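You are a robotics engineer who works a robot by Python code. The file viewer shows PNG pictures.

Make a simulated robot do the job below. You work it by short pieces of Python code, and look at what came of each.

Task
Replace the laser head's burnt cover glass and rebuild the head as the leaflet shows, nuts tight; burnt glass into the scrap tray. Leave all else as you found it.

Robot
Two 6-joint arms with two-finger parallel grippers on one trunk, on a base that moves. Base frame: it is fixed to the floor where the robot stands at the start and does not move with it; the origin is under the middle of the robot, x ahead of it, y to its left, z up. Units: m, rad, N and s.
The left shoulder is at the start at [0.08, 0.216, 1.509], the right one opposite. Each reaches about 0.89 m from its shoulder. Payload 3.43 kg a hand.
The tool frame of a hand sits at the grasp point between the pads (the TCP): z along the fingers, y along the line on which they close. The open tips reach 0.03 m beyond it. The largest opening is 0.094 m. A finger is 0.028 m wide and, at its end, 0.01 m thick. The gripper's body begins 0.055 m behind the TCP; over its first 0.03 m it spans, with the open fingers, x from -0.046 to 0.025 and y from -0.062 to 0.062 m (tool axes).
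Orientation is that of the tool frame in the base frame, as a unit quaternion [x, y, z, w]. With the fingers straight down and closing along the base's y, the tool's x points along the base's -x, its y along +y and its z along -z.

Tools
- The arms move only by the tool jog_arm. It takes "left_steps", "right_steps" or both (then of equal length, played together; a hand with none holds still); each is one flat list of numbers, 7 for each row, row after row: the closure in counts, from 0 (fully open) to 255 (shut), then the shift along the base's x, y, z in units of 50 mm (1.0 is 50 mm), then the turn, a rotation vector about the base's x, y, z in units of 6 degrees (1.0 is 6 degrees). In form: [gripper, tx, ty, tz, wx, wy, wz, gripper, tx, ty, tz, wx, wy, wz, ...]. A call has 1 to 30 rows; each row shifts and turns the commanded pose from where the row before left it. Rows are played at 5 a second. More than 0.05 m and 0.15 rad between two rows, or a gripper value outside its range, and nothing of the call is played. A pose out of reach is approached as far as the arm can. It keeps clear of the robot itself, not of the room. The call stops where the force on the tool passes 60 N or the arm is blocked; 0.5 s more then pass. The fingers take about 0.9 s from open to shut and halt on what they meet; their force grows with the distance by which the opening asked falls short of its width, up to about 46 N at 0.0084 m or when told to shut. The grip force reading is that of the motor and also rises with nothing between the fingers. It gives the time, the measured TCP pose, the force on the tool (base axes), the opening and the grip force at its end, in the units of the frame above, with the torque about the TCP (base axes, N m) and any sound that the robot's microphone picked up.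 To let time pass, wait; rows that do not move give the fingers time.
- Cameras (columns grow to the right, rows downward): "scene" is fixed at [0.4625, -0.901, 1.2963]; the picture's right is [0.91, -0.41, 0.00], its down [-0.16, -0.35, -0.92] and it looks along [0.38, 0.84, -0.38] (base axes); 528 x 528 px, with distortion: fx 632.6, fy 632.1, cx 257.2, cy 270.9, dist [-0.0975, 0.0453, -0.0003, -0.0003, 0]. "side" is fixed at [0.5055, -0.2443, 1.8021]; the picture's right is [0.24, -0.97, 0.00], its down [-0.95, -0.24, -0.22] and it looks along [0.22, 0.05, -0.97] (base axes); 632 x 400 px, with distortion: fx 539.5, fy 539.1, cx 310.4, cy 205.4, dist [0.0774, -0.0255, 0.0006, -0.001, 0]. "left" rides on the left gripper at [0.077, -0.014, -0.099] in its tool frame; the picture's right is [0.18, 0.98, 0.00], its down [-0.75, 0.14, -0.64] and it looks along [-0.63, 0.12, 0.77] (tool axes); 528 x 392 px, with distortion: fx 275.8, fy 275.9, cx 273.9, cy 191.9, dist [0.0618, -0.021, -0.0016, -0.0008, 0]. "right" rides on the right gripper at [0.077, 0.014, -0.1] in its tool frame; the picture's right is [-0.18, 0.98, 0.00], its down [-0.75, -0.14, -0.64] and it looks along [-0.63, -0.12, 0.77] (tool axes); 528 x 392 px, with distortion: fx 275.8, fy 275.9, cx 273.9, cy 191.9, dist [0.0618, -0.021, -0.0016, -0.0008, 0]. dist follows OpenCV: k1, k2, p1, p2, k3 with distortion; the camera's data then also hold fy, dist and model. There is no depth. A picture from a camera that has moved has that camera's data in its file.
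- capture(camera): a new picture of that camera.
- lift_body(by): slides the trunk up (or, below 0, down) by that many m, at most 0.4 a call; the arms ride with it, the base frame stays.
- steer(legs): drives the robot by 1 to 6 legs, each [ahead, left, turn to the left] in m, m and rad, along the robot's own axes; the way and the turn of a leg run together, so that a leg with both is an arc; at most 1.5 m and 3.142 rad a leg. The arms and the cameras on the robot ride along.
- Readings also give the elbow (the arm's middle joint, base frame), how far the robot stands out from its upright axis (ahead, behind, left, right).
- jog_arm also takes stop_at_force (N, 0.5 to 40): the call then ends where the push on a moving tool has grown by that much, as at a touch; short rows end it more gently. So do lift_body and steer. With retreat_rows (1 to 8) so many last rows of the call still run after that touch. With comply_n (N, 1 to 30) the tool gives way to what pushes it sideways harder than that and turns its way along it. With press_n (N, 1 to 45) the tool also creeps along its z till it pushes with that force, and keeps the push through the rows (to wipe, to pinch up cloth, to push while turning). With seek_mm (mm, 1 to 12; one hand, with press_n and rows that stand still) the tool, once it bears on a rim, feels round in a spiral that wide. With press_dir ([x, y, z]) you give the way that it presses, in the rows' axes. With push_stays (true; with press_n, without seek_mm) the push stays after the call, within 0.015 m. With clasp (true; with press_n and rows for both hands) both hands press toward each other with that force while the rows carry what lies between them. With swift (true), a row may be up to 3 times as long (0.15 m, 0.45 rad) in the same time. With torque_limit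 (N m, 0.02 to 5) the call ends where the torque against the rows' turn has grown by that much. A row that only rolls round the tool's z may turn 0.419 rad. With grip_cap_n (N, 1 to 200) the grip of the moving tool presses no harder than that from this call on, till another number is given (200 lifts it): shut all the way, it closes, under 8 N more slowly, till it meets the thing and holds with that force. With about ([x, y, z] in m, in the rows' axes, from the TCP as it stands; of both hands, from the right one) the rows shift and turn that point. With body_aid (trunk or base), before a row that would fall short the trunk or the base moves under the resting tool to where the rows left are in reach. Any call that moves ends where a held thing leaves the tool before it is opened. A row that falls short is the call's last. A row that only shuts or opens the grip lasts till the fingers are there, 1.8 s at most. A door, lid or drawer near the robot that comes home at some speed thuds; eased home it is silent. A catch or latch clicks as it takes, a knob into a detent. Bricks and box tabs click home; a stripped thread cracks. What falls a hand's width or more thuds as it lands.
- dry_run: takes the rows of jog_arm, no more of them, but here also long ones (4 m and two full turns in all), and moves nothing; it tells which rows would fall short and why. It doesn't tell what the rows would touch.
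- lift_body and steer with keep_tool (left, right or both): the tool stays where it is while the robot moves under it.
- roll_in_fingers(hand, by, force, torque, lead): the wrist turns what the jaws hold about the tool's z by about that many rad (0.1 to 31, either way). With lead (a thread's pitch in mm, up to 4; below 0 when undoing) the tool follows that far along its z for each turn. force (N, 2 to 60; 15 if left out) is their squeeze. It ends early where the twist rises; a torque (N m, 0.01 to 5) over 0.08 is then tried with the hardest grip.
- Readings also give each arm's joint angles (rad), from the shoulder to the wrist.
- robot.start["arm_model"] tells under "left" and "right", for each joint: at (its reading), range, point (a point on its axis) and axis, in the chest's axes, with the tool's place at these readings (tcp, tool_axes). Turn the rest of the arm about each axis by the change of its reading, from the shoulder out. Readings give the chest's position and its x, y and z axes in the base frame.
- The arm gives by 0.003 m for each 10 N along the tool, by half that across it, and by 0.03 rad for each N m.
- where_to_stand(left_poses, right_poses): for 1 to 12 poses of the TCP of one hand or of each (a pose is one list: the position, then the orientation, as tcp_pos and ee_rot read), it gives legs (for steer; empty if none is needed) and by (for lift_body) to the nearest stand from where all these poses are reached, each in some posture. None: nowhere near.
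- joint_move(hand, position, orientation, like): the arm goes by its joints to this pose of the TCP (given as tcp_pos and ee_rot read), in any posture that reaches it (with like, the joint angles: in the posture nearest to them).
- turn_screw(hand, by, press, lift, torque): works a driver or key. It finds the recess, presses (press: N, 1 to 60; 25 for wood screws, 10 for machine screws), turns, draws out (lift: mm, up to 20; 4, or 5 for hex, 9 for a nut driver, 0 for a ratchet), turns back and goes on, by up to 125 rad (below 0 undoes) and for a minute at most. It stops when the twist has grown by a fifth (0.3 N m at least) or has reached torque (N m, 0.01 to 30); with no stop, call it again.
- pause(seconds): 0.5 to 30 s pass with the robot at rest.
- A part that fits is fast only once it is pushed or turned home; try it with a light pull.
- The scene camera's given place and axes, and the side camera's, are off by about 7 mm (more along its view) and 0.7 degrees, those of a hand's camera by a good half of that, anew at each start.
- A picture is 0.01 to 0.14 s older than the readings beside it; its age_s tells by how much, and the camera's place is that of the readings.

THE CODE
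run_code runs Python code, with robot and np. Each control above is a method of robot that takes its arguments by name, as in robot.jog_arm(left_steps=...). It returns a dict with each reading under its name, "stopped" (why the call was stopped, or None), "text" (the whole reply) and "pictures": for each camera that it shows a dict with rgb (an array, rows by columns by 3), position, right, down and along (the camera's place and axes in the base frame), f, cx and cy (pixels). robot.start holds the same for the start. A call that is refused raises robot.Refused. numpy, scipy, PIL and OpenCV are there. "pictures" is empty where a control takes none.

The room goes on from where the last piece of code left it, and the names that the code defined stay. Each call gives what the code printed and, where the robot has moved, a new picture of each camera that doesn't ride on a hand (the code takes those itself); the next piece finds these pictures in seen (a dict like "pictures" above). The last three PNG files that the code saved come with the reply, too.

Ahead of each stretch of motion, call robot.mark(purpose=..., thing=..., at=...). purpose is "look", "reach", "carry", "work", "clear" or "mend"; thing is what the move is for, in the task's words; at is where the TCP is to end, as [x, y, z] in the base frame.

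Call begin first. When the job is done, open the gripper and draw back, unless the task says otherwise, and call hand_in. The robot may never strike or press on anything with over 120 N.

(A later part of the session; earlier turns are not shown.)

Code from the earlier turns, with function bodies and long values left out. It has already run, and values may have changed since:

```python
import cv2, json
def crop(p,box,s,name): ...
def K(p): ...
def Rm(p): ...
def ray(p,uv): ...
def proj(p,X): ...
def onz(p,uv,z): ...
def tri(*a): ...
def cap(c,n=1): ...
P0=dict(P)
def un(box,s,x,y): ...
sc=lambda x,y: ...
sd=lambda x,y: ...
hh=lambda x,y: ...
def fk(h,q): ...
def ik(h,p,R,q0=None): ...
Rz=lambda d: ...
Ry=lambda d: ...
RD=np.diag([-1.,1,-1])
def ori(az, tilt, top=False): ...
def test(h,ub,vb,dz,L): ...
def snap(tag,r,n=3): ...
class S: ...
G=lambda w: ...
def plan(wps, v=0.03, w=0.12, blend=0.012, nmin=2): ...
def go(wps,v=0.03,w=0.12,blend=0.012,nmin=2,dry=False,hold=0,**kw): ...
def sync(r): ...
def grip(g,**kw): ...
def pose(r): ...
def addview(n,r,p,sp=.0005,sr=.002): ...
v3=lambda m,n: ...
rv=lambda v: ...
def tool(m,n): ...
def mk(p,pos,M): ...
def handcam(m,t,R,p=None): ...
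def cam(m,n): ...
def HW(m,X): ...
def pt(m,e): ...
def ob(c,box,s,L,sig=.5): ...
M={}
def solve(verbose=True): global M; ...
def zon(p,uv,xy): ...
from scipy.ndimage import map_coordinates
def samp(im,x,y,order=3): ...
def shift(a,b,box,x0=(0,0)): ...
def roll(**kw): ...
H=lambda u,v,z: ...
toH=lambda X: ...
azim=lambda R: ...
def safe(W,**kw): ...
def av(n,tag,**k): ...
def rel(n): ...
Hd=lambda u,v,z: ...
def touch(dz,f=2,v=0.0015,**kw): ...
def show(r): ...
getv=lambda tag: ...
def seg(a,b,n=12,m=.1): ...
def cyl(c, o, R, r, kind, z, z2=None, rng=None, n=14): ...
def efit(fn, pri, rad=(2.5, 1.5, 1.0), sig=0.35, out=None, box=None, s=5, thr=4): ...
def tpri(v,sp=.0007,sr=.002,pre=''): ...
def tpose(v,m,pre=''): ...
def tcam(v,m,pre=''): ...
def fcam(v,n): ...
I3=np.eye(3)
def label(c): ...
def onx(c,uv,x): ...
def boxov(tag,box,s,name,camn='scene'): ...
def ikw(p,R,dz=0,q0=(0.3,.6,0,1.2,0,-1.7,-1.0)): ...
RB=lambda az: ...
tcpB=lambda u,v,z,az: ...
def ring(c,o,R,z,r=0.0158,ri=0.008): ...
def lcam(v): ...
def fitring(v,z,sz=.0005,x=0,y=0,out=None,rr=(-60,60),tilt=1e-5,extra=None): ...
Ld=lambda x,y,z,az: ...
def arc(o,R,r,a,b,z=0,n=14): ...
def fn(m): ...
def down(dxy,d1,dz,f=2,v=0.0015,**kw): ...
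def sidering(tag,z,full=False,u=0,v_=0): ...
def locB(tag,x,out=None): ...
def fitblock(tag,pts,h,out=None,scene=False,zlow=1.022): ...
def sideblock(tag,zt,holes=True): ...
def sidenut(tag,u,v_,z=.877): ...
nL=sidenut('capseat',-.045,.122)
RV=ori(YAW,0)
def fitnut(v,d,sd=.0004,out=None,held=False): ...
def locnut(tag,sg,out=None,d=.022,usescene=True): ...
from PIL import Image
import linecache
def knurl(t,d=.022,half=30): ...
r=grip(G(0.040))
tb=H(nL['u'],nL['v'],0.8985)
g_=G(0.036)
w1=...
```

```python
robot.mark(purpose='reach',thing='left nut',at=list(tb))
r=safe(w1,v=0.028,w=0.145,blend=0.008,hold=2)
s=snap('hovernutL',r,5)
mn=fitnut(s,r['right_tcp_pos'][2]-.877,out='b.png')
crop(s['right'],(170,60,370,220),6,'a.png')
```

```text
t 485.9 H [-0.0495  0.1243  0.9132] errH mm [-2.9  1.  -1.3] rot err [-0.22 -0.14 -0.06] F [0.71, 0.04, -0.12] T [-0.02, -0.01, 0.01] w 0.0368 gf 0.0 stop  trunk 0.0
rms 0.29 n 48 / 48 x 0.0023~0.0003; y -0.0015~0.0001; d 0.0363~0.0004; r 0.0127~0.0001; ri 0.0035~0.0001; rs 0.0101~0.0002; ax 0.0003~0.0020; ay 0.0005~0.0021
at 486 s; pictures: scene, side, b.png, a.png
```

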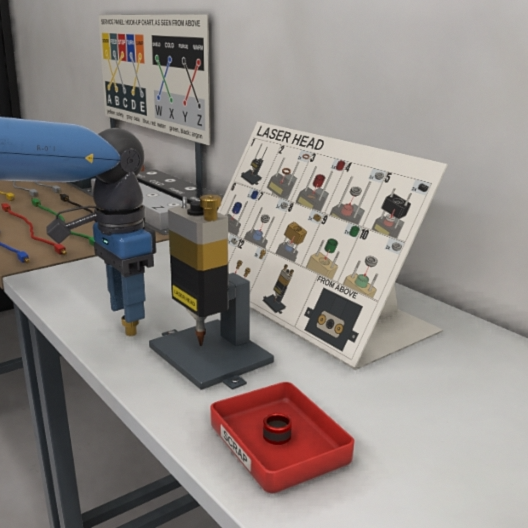

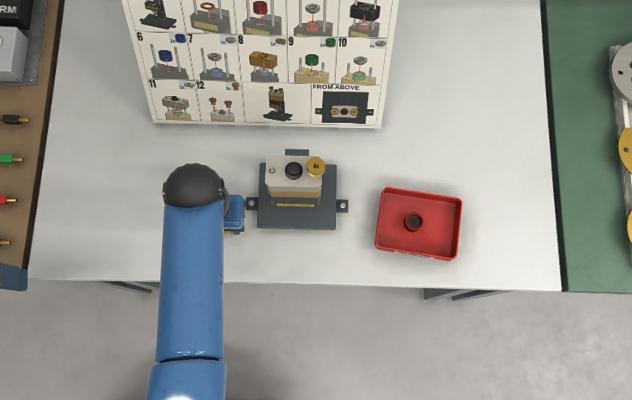

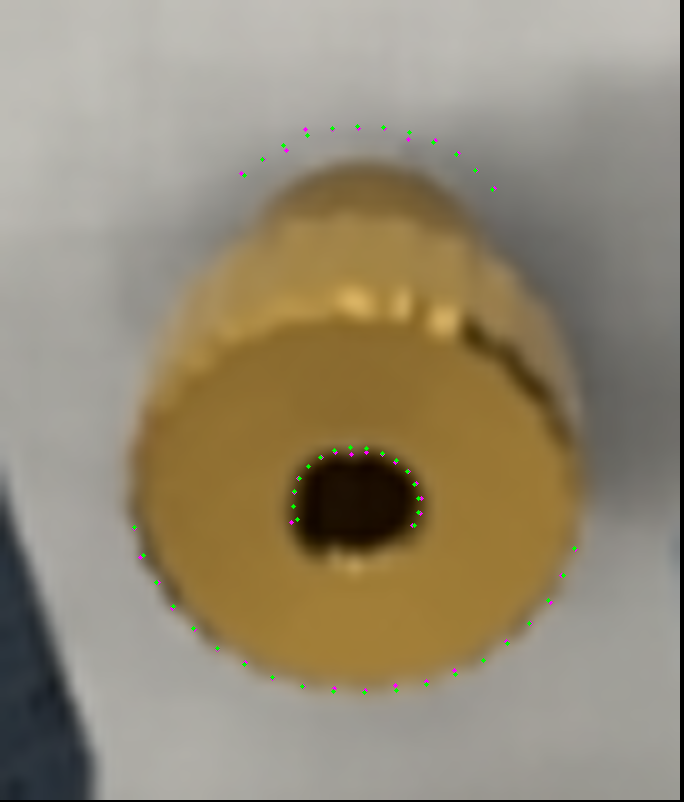

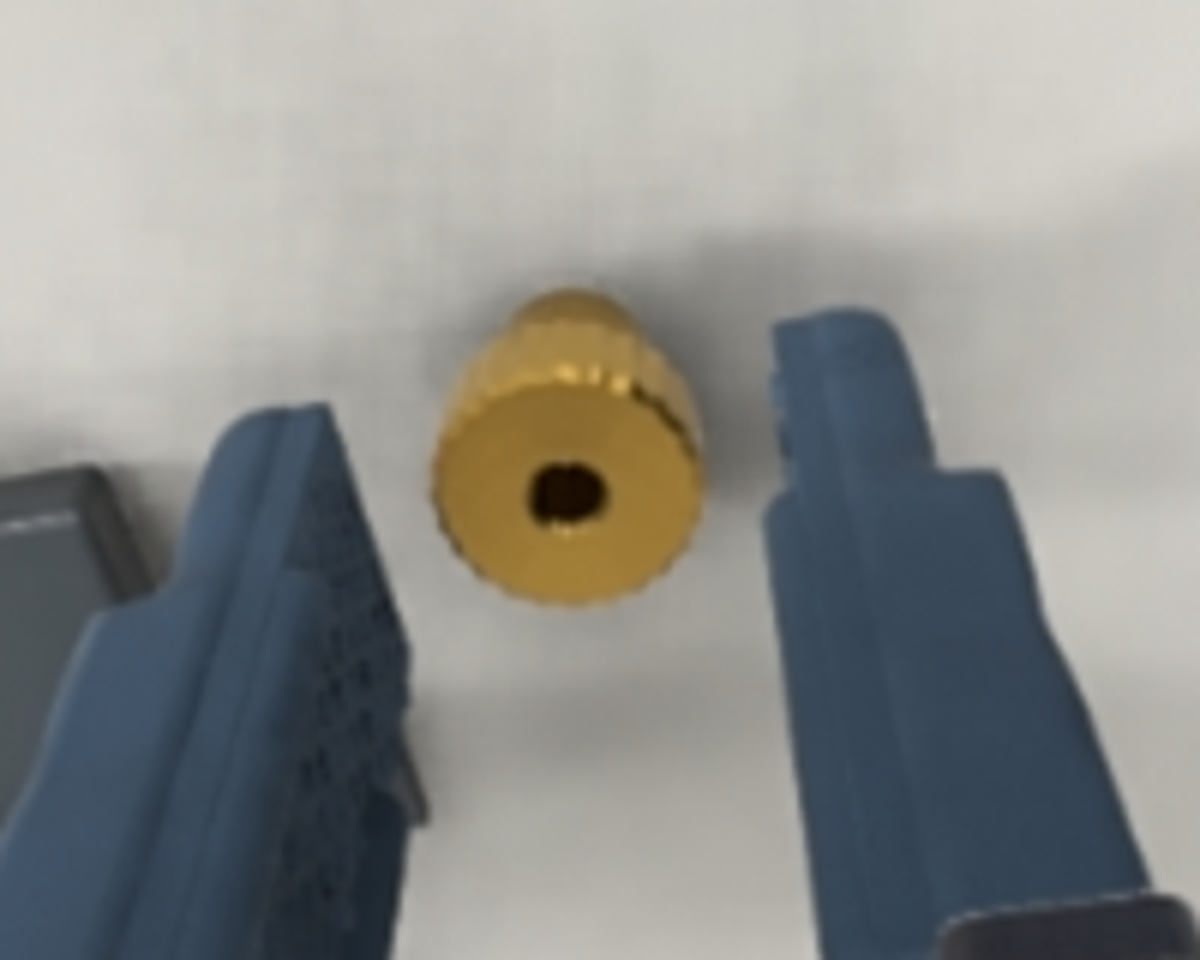

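```python
S.p=S.p+Hd(-0.0026,0.001,-0.0011);S.R=rv(np.radians([-0.15,-0.1,-0.05]))@S.R
r=go([(S.p+Hd(0.0023,-0.0015,-0.007),RV,None),(S.p+Hd(0.0023,-0.0015,-0.0145),RV,None)],v=0.008,blend=.002,hold=1)
r=grip(255,grip_cap_n=15)
s=snap('nutLgrip',r,5);fitnut(s,.022,held=True)
assert 0.023<r['right_width']<0.027
robot.mark(purpose='carry',thing='left nut',at=list(H(0,.031,1.113)))
r=safe([(S.p+Hd(0,0.003,0.07),None,255),(H(-0.02,0.125,1.09),None,255),(H(0.001,0.085,1.138),None,255),(H(0.001,.042,1.141),None,255),(H(0,.031,1.136),None,255),(H(0,.031,1.128),None,255)],v=0.022,blend=.007,hold=3)
s=snap('nutLhover',r,5);mn=fitnut(s,.022,held=True)
crop(s['right'],(120,20,410,200),5,'a.png')
crop(s['scene'],(165,155,235,230),14,'b.png')
```

```text
t 487.2 H [-0.0454  0.1235  0.899 ] errH mm [1.4 0.7 0.1] rot err [-0.34 -0.04 -0.06] F [-0.9, 0.2, -0.3] T [-0.02, -0.01, 0.0] w 0.0368 gf 0.1 stop  trunk 0.0
t 489.3 H [-0.0453  0.122   0.8982] errH mm [ 1.6 -0.8 -0.7] rot err [ 0.13 -0.1   0.41] F [-0.03, 0.11, 0.44] T [0.06, 0.03, -0.01] w 0.0254 gf 12.5 stop  trunk 0.0
rms 0.3 n 47 / 48 x -0.0008~0.0003; y 0.0001~0.0001; d 0.0223~0.0005; r 0.0123~0.0001; ri 0.0037~0.0001; rs 0.0082~0.0002; ax -0.0020~0.0060; ay 0.0002~0.0020
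t 493.4 H [-0.0006  0.0315  1.1285] errH mm [-0.6  0.5  0.5] rot err [ 0.13 -0.1   0.4 ] F [0.37, -0.11, -0.86] T [-0.05, 0.02, 0.02] w 0.0254 gf 12.8 stop  trunk 0.0
rms 0.28 n 48 / 48 x -0.0010~0.0003; y 0.0002~0.0001; d 0.0222~0.0005; r 0.0124~0.0001; ri 0.0036~0.0001; rs 0.0082~0.0002; ax -0.0058~0.0060; ay 0.0004~0.0021
at 493 s; pictures: scene, side, a.png, b.png
```

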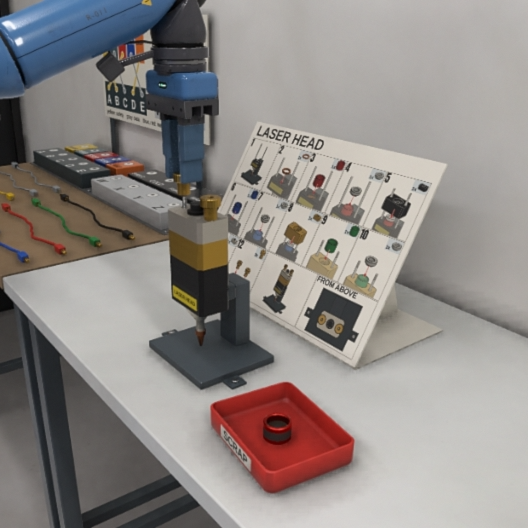

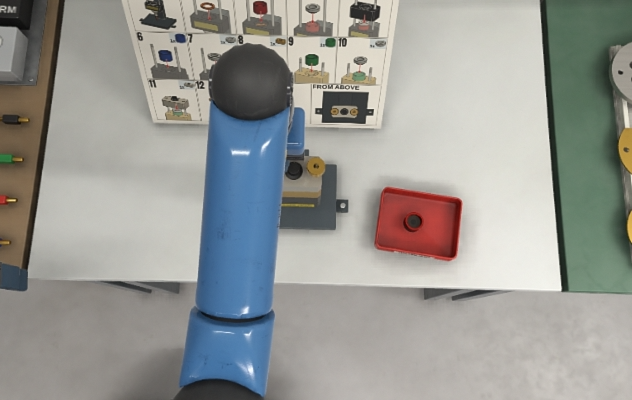

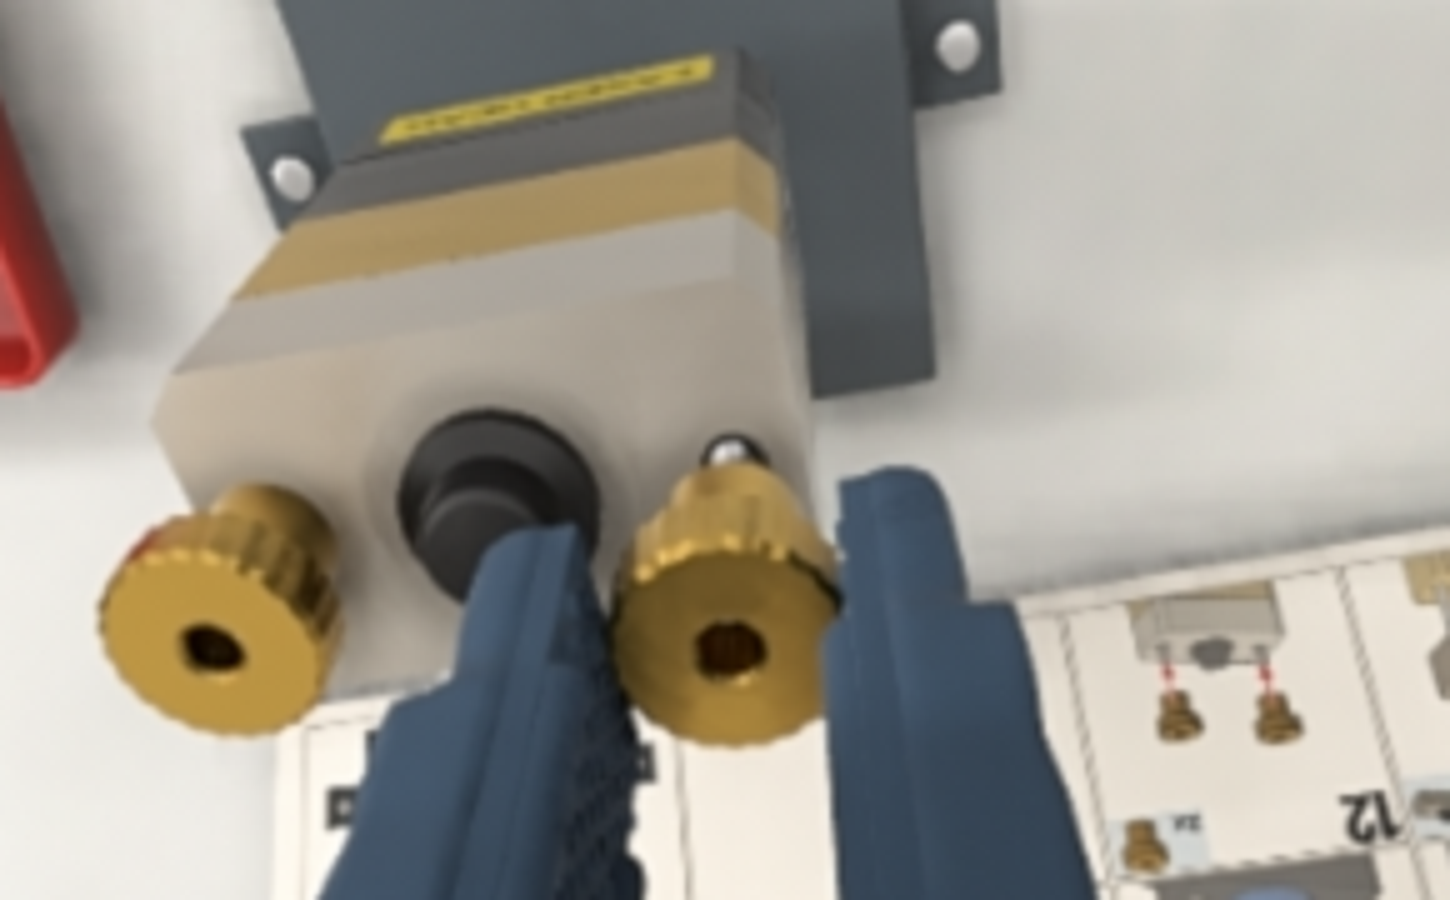

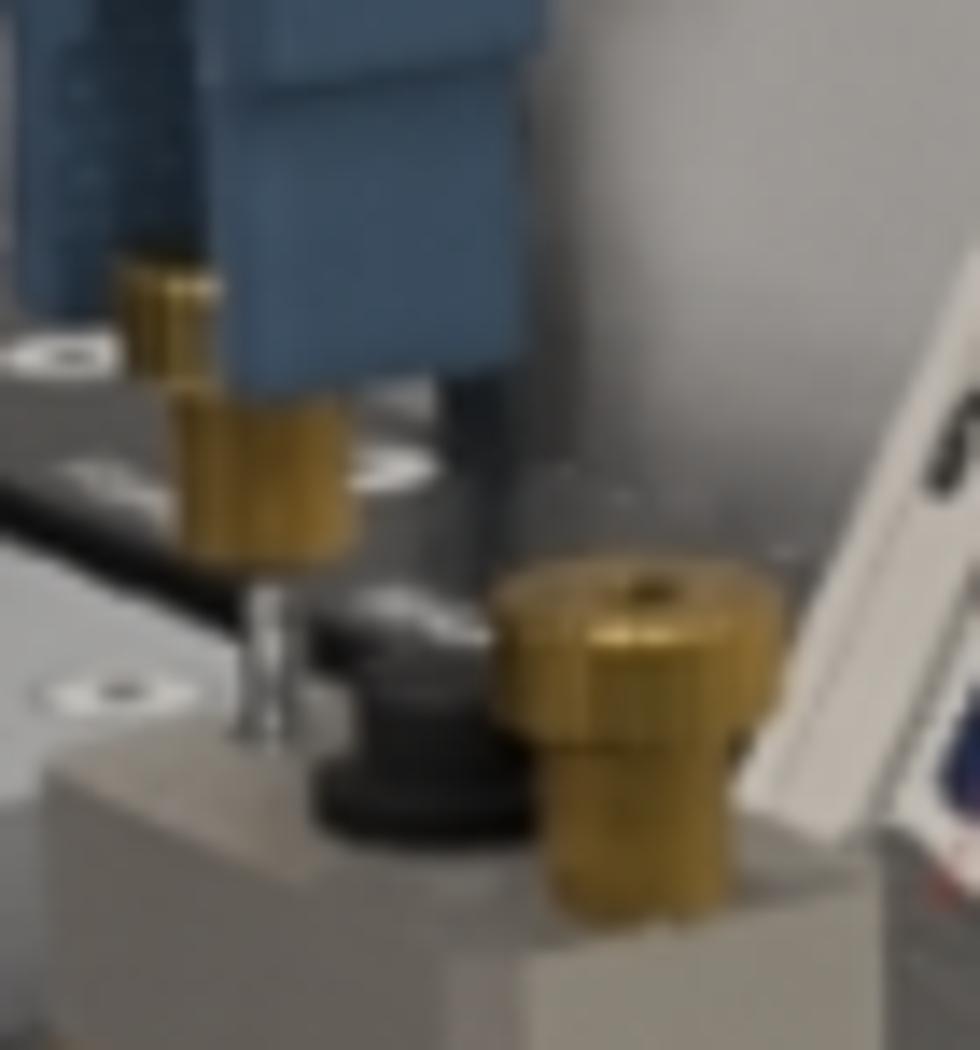

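```python
def locnutL(tag,out=None,d=.0222,hole=True):
    v=getv(tag);pr=tpri(v,sp=.0007);c0=fcam(v,'scene');a,b,cc=M['a'],M['b'],M['c']
    def fn(m):
        c=tcam(v,m);t,R=tpose(v,m);Rl=R@RD.T;o=t+Rl@[m['x'],m['y'],-m['d']]
        L=[(c,cyl(c,o,Rl,.0125,'B',0,rng=(-55,55),n=20)),(c,cyl(c,o,Rl,.0038,'F',0,rng=(-110,110),n=16)),(c,cyl(c,o,Rl,.0083,'F',-.028,rng=(-50,50),n=12))]
        for z in('z1','z2'): L.append((c,HW(M,seg((-b,cc-a,M[z]),(-b,a-cc,M[z]),14))))
        L.append((c,HW(M,seg((-b,-M['ll'],M['lz1']),(-b,M['ll'],M['lz1']),14))))
        if hole: L+=[(c,cyl(c,H(m['cu'],m['cv']+M['s'],0),I3,m['rh'],'F',M['z3'],rng=(-90,90),n=14))]
        o2=H(m['nu'],m['nv']-M['s'],m['nz'])
        L+=[(c,cyl(c,o2,I3,.0125,'B',0,rng=(-70,70),n=20)),(c,cyl(c,o2,I3,.0038,'F',0,rng=(-110,110),n=16)),(c,cyl(c,o2,I3,.0083,'F',-.028,rng=(-50,50),n=12))]
        L+=[(c,HW(M,seg((-b,k*M['ll'],M['lz0']),(-b,k*M['ll'],M['lz1']),5))) for k in(-1,1)]
        L+=[(c0,cyl(c0,o,Rl,m['rs'],k,-.027,-.014,n=8)) for k in'LR']+[(c0,cyl(c0,o,Rl,m['rs'],'F',-.028))]
        return L
    m=efit(fn,dict(**pr,x=(0,.001),y=(0,.0005),d=(d,.0005),cu=(0,.0004),cv=(0,.0004),nu=(0,.0002),nv=(0,.0002),nz=(M['z4'],.0003),rh=(.0042,.0003),rs=(.0083,.0003)),out=out,rad=(2,1.5,1))
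    t,R=tpose(v,m);o=toH(t+R@RD.T@[m['x'],m['y'],-m['d']-.028]);print('  ==> nut bottom',o,'off mm',(o[:2]-[0,M['s']])*1e3,'axis',R[:,2]);return o-[0,M['s'],0]
off=locnutL('nutLhover','a.png')
locnut('nutRhover',-1);locnut('nutRon',-1)
```

```text
rms 0.3 n 182 / 192 tu -0.0006~0.0002; tv 0.0316~0.0003; tz 1.1295~0.0003; r0 0.0014~0.0018; r1 -0.0052~0.0013; r2 -0.0007~0.0016; x 0.0003~0.0002; y -0.0001~0.0001; d 0.0241~0.0003; cu 0.0016~0.0003; cv 0.0006~0.0003; nu 0.0003~0.0002; nv -0.0008~0.0003; nz 1.0871~0.0003; rh 0.0043~0.0002; rs 0.0080~0.0001
  ==> nut bottom [0.0001 0.0315 1.0774] off mm [0.061  0.5681] axis [ 0.0077  0.0023 -1.    ]
rms 0.3 n 148 / 174 tu 0.0008~0.0002; tv -0.0306~0.0002; tz 1.1287~0.0003; r0 0.0008~0.0013; r1 -0.0034~0.0010; r2 0.0015~0.0015; x -0.0008~0.0001; y 0.0001~0.0001; d 0.0216~0.0002; cu 0.0012~0.0001; cv 0.0006~0.0001; rh 0.0041~0.0001; rs 0.0083~0.0001
  ==> nut bottom [-0.0001 -0.0306  1.079 ] off mm [-0.0796  0.3741] axis [-0.0003 -0.0008 -1.    ]
rms 0.28 n 145 / 174 tu 0.0006~0.0002; tv -0.0313~0.0002; tz 1.1139~0.0003; r0 0.0015~0.0013; r1 -0.0063~0.0010; r2 -0.0021~0.0016; x -0.0009~0.0001; y 0.0000~0.0001; d 0.0219~0.0002; cu 0.0009~0.0002; cv -0.0005~0.0001; rh 0.0035~0.0001; rs 0.0088~0.0002
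  ==> nut bottom [-0.0002 -0.0314  1.064 ] off mm [-0.2477 -0.4323] axis [ 0.0015 -0.0019 -1.    ]
at 493 s; pictures: a.png
```

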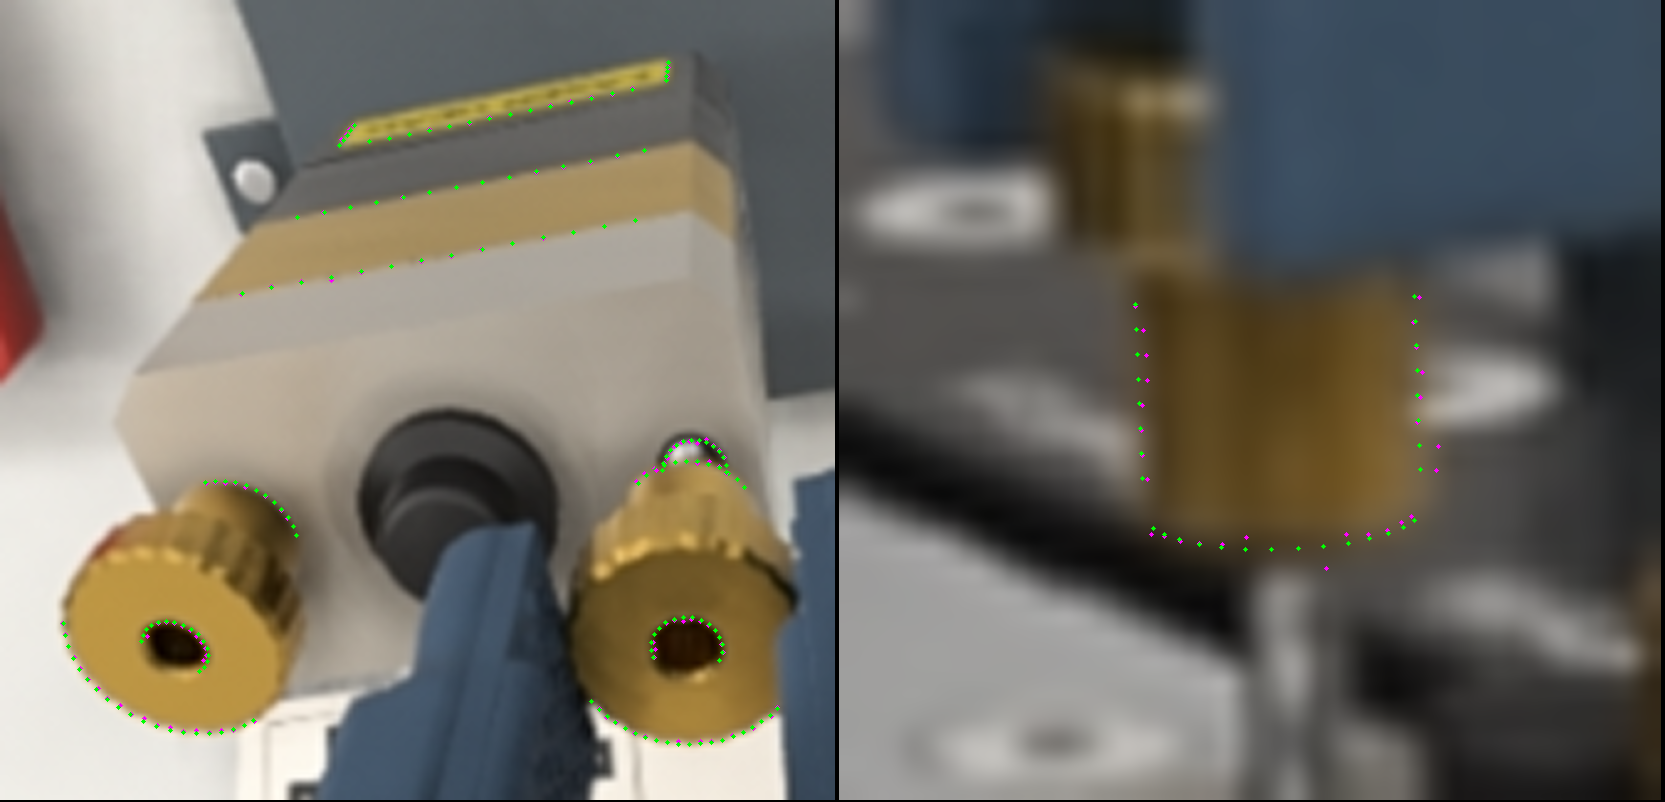

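```python
def lat(pic,c0,o,z0,z1):
    d=o[:2]-c0['position'][:2];d/=np.linalg.norm(d);e=np.array([d[1],-d[0],0]);ts=np.arange(-.014,.0141,.0002)
    g=pic['rgb'].astype(float);I=[]
    for z in np.linspace(z0,z1,8):
        Q=proj(c0,np.r_[o[:2],z]+ts[:,None]*e);I.append(np.stack([map_coordinates(g[...,j],[Q[:,1],Q[:,0]],order=3) for j in range(3)],-1))
    return ts,np.mean(I,0)
c0=fcam(getv('nutLhover'),'scene');o=H(0,M['s'],0);ims=[]
for pic,z0,z1 in((getv('nutLhover')['scene'],1.079,1.083),(getv('nutLhover')['scene'],1.069,1.072),(getv('nutLhover')['scene'],1.061,1.065),(P0['scene'],1.063,1.069)):
    ts,I=lat(pic,c0,o,z0,z1);ims.append(np.tile(I[None],(20,1,1)))
    ch=(I[:,0]-I[:,2])/(I.sum(1));ch=np.clip(ch-np.percentile(ch,10),0,None);ch=np.minimum(ch,.7*ch.max());print(z0,'centre mm',(ch*ts).sum()/ch.sum()*1e3)
im=cv2.resize(np.clip(np.vstack(ims)*1.4,0,255).astype(np.uint8),None,fx=8,fy=8,interpolation=cv2.INTER_NEAREST)
for k in(-8.3,-3,0,3,8.3): x=int((k+14)/.2*8+4);cv2.line(im,(x,0),(x,im.shape[0]),(0,255,0),1)
Image.fromarray(im).save('a.png')
print(toH(np.array(getv('nutRhover')['r']['right_tcp_pos'])),toH(np.array(getv('nutRon')['r']['right_tcp_pos'])))
```

```text
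1.079 centre mm -0.10916164686889698
1.069 centre mm 3.9626316639639274
1.061 centre mm 3.128170419597989
1.063 centre mm 0.7046783276849284
[ 0.0003 -0.0314  1.129 ] [ 0.0015 -0.0315  1.1132]
at 493 s; pictures: a.png
```

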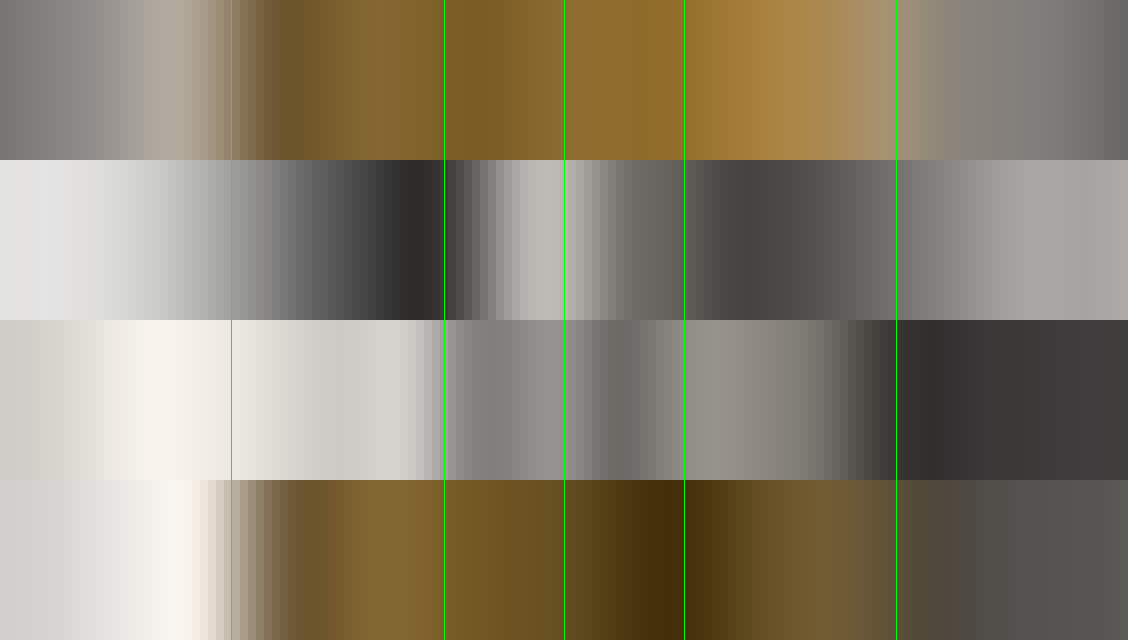

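```python
z0_=S.p[2];r=down((0.0004,-0.0003),0.002,-0.019,f=4,v=0.002);print('went',z0_-S.p[2])
s=snap('nutLon',r,5);locnutL('nutLon',hole=False);fitnut(s,.022,held=True)
crop(s['right'],(120,20,410,200),5,'a.png')
crop(s['scene'],(165,155,235,230),14,'b.png')
```

```text
t 496.0 H [0.0003 0.0315 1.1147] errH mm [-0.1  0.8  5.7] rot err [ 0.13 -0.1   0.41] F [0.5, 0.0, -0.6] T [0.0, 0.01, 0.04] w 0.0255 gf 11.6 stop stopped in row 10 (right hand): the force on the tool changed by as much as was asked; the commanded pose now  trunk 0.0
went 0.013299999999999867
rms 0.27 n 166 / 178 tu -0.0002~0.0002; tv 0.0317~0.0003; tz 1.1152~0.0003; r0 -0.0004~0.0016; r1 -0.0064~0.0012; r2 -0.0010~0.0016; x 0.0000~0.0002; y -0.0001~0.0001; d 0.0239~0.0003; cu 0.0000~0.0004; cv -0.0000~0.0004; nu 0.0003~0.0002; nv -0.0005~0.0003; nz 1.0871~0.0003; rh 0.0042~0.0003; rs 0.0081~0.0001
  ==> nut bottom [0.0003 0.0315 1.0633] off mm [0.275  0.5525] axis [ 0.0087  0.0004 -1.    ]
rms 0.25 n 45 / 48 x -0.0009~0.0003; y 0.0001~0.0001; d 0.0223~0.0005; r 0.0123~0.0001; ri 0.0037~0.0001; rs 0.0082~0.0002; ax 0.0008~0.0066; ay 0.0003~0.0020
at 496 s; pictures: scene, side, a.png, b.png
```

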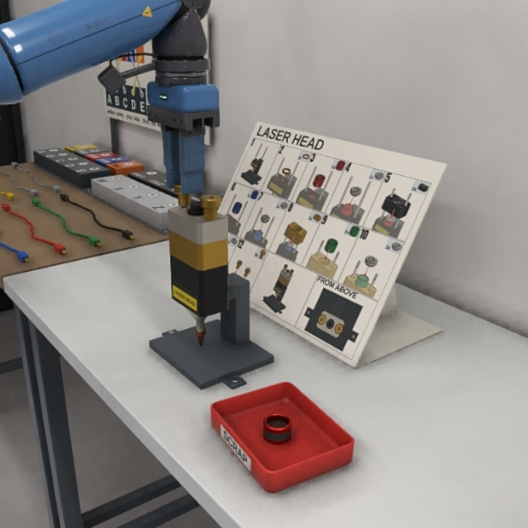

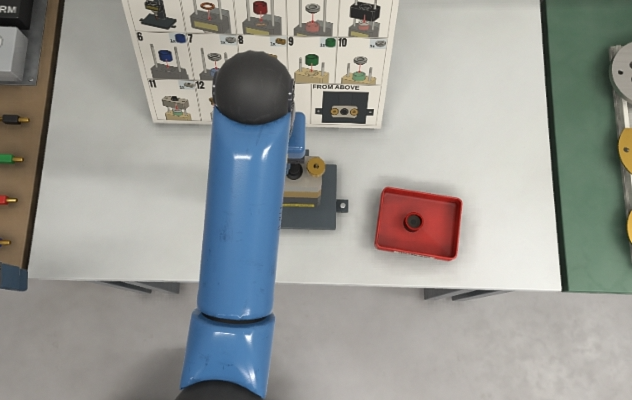

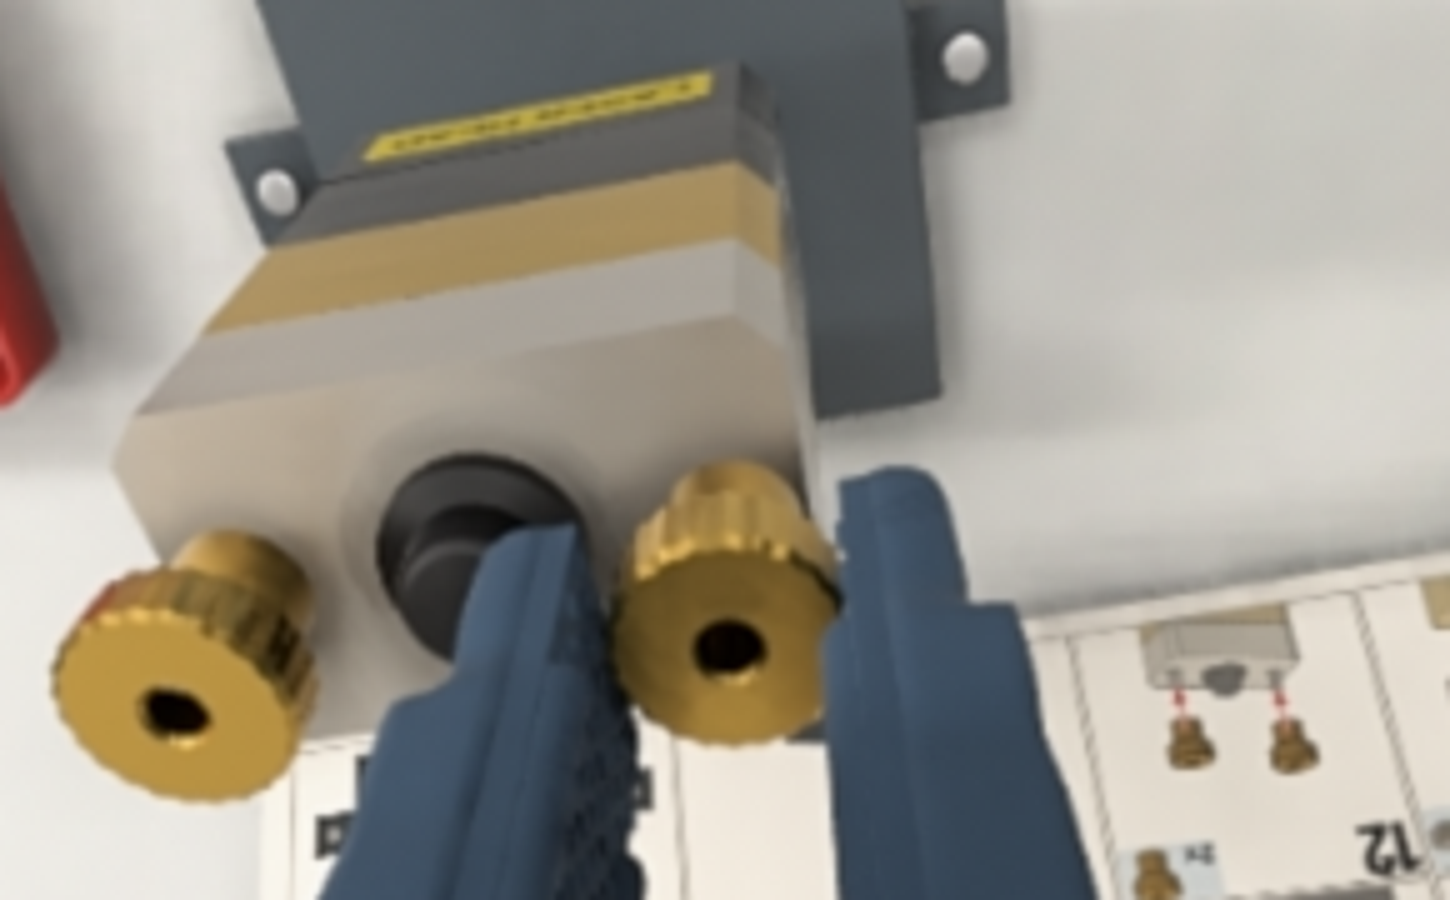

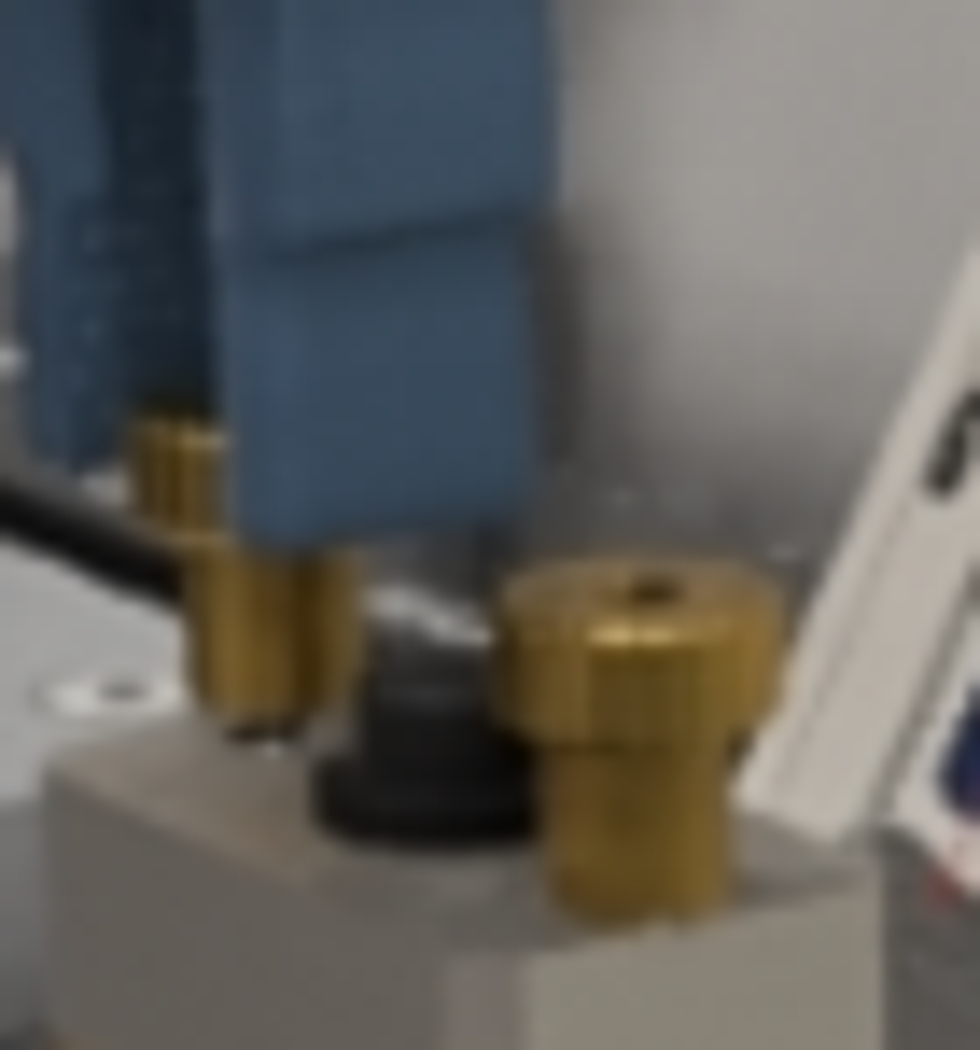

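```python
robot.mark(purpose='work',thing='left nut',at=list(H(0,.031,1.109)))
r=roll(by=31,force=15,lead=1.25,torque=0.35)
print(r['stopped'],r['text'][-250:],S.R[:,2],azim(S.R))
s=snap('nutLroll',r,5)
crop(s['right'],(120,20,410,200),5,'a.png')
im=np.hstack([p['rgb'][170:230,170:230] for p in(P0['scene'],s['scene'])])
crop(im,(0,0,120,60),14,'b.png')
```

```text
t 552.5 H [-0.0003  0.0295  1.1107] errH mm [-0.7 -1.2 -4. ] rot err [  -0.17    0.14 -151.1 ] F [-0.82, -0.04, -0.96] T [0.02, 0.0, -0.02] w 0.0396 gf 0.1 stop  trunk 0.0
   fingers rolled : 24.609
   strokes : 9
None robot x, y, heading: [-0.0064, -0.0415, 0.349]
stands out: [0.741, 0.378, 0.342, 0.389]
chest position: [-0.0046, -0.042, 1.5082]
chest axes: [[0.9393, 0.3432, -0.0004], [-0.3432, 0.9393, 0.0], [0.0004, 0.0001, 1.0]]
fingers rolled: 24.609
strokes: 9 [-0.0026  0.0012 -1.    ] -138.41863514583613
at 552 s; pictures: scene, side, a.png, b.png
```

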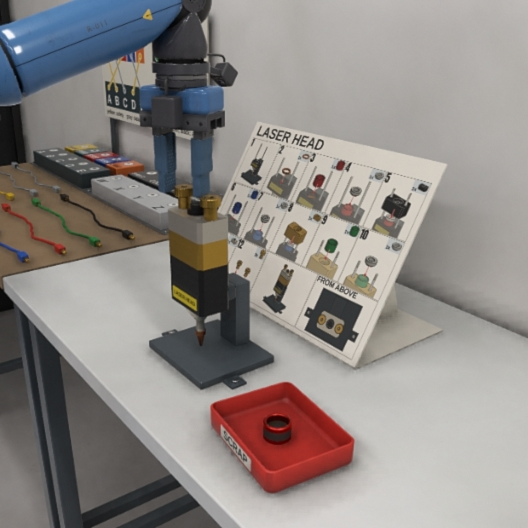

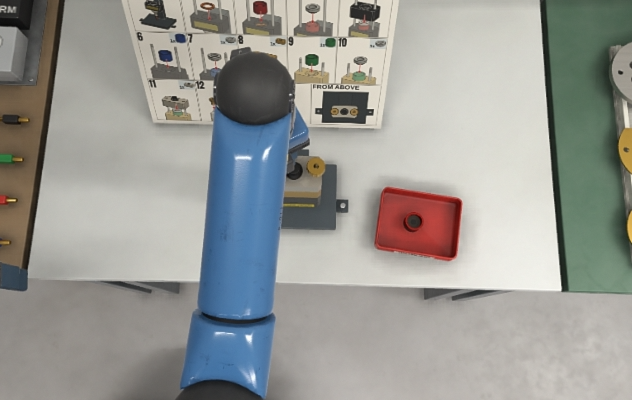

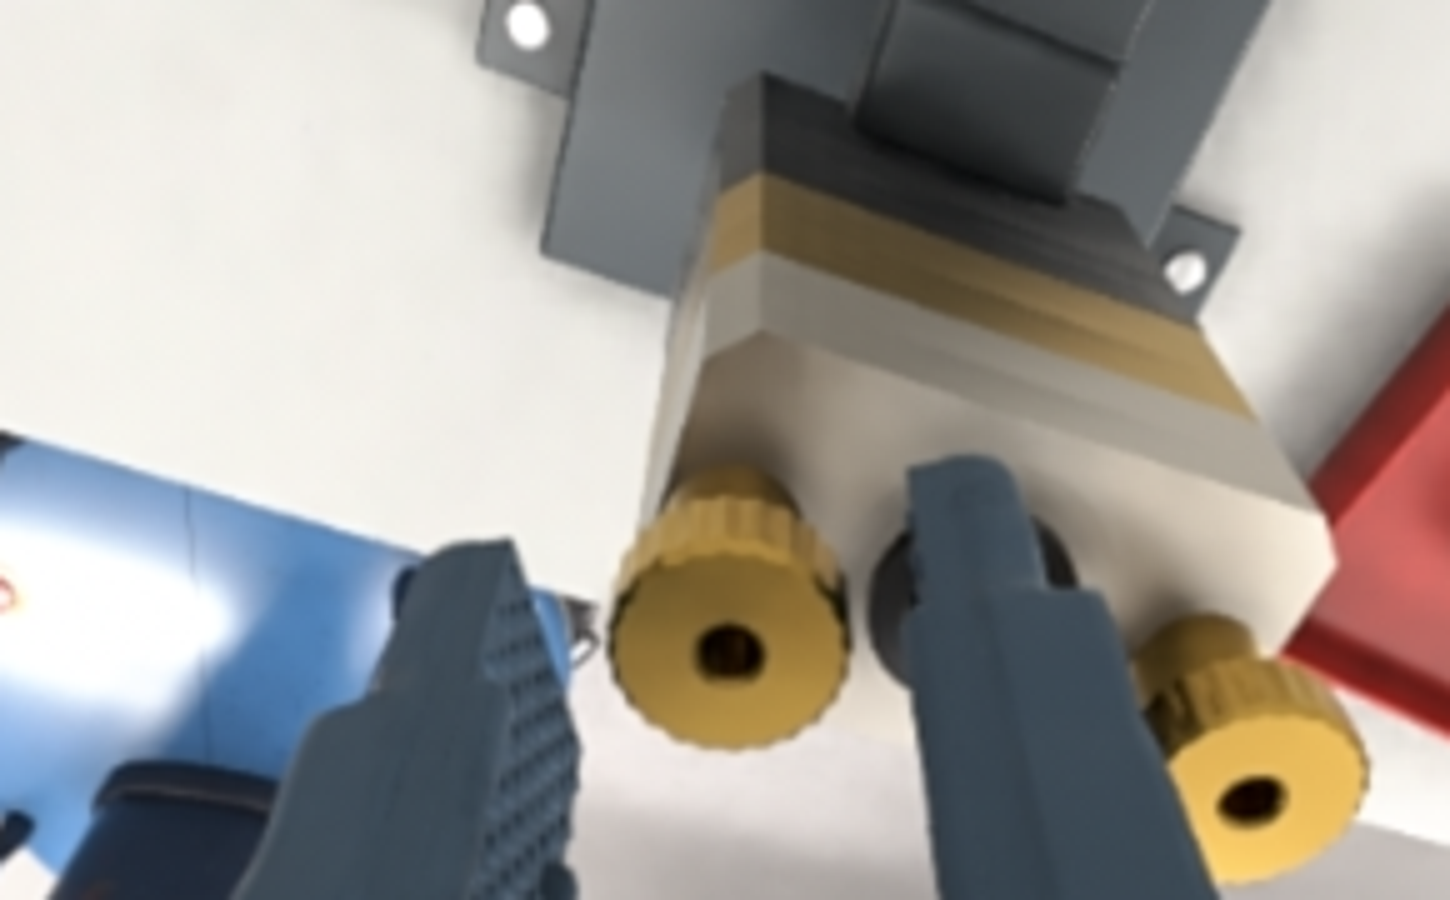

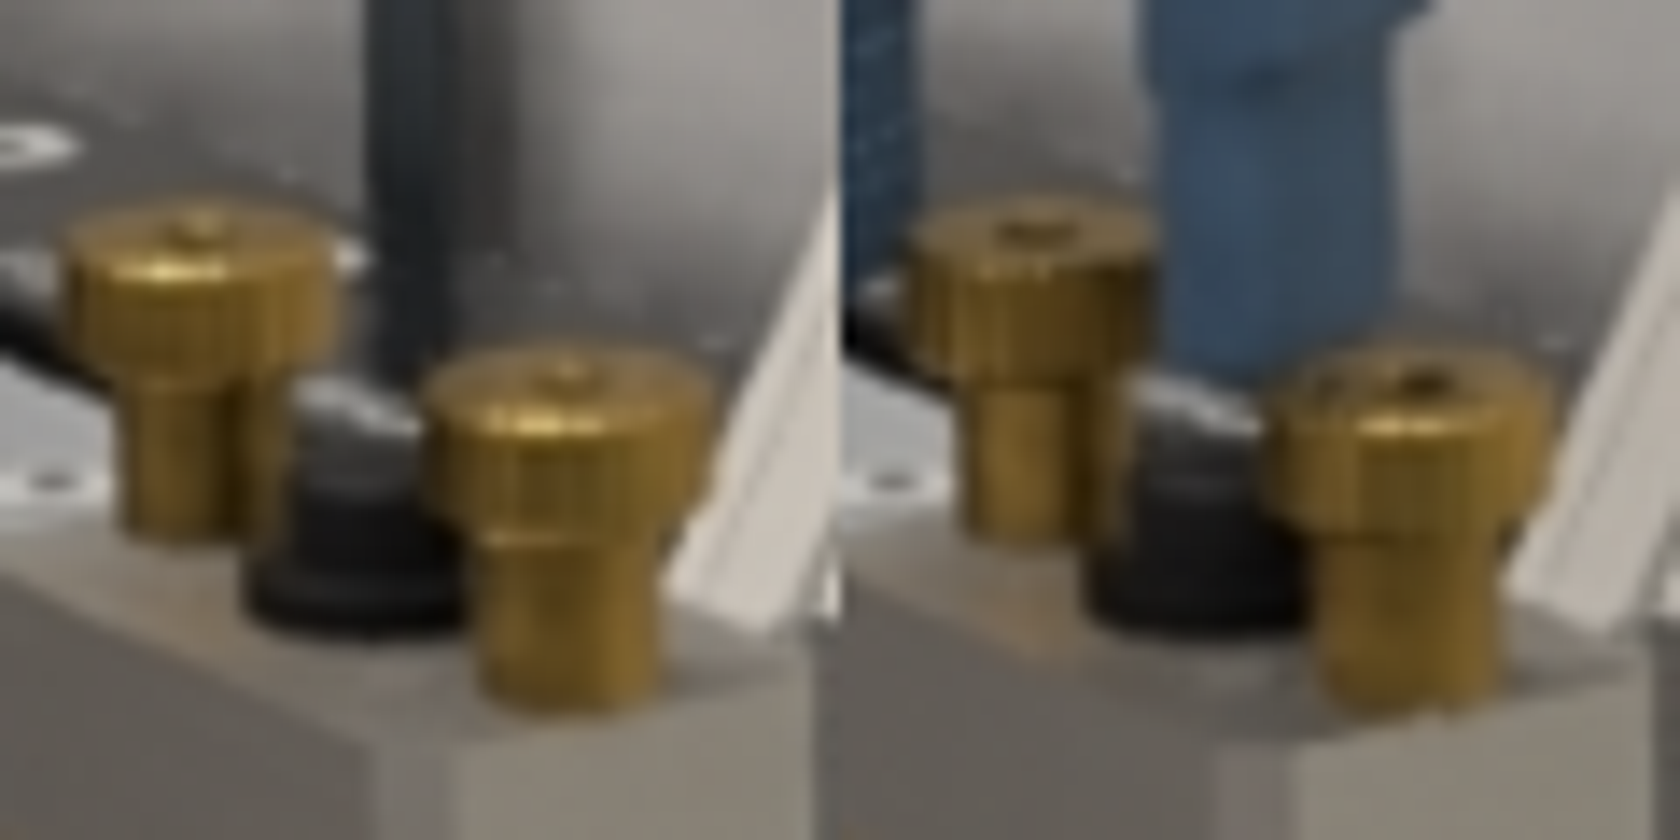

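```python
S.g=G(0.0396);mn=fitnut(s,S.p[2]-1.087);knurl('nutLroll',.0237)
pc=H(0.0002,0.0305,1.1094)
robot.mark(purpose='work',thing='left nut',at=list(pc))
r=safe([((S.p+pc)/2,ori(-65,0),G(0.036)),(pc,ori(10,0),G(0.032))],w=0.145,blend=0)
r=grip(255,grip_cap_n=200);snap('tl0',r)
r=safe([(S.p,ori(-72,0),255),(S.p,ori(-154,0),255)],w=0.11,blend=0,torque_limit=0.35)
print(r['stopped'],azim(S.R));s=snap('tl1',r);knurl('tl1')
print('\n'.join(l for l in r['text'].split('\n') if not l.startswith(('left','chest','stands','robot x','trunk','right_elbow'))))
crop(s['right'],(120,20,410,200),5,'a.png')
```

```text
rms 0.25 n 48 / 48 x 0.0004~0.0003; y -0.0001~0.0001; d 0.0240~0.0005; r 0.0127~0.0001; ri 0.0035~0.0001; rs 0.0081~0.0002; ax 0.0004~0.0020; ay 0.0000~0.0020
nutLroll az -138.4 nut angle mod 15: 2.3 amp 0.094 res 0.012 [0.02, 0.0, -0.02] 0.0396
t 556.8 H [0.0005 0.0331 1.1079] errH mm [ 0.3  2.6 -1.5] rot err [ 0.24 -0.09  0.67] F [0.3, -0.2, 0.9] T [0.03, 0.05, 0.0] w 0.0334 gf 0.0 stop  trunk 0.0
t 557.5 H [-0.0001  0.0312  1.1066] errH mm [-0.3  0.7 -2.8] rot err [ 0.11  0.01 -0.02] F [0.42, -1.64, -0.15] T [-0.08, -0.01, -0.02] w 0.0248 gf 46.1 stop  trunk 0.0
t 561.2 H [-0.0002  0.0316  1.1066] errH mm [-0.4  1.1 -2.8] rot err [  0.26   0.06 104.2 ] F [-1.1, -0.7, 0.5] T [-0.12, 0.08, -0.2] w 0.0246 gf 45.8 stop stopped in row 12 (right hand): the torque grew by the amount asked; the commanded pose is now the measured on trunk 0.0
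stopped in row 12 (right hand): the torque grew by the amount asked; the commanded pose is now the measured one -49.79822598570573
tl1 az -49.8 nut angle mod 15: 4.4 amp 0.161 res 0.823 [-0.12, 0.08, -0.2] 0.0246
time_s: 561.2
right_tcp_pos: [0.7091, -0.1363, 1.1066]
right_ee_rot: [0.421, 0.907, 0.0, -0.002]
right_contact_force: [-1.1, -0.7, 0.5]
right_wrist_torque: [-0.12, 0.08, -0.2]
right_width: 0.0246
right_grip_force: 45.8
right_joint angles: [0.209, 0.684, 0.0, 1.197, 0.0, -1.883, 1.011]
right joints allow a turn about the tool's z of: [1.92, -4.014]
stopped in row 12 (right hand): the torque grew by the amount asked; the commanded pose is now the measured one
at 561 s; pictures: scene, side, a.png
```

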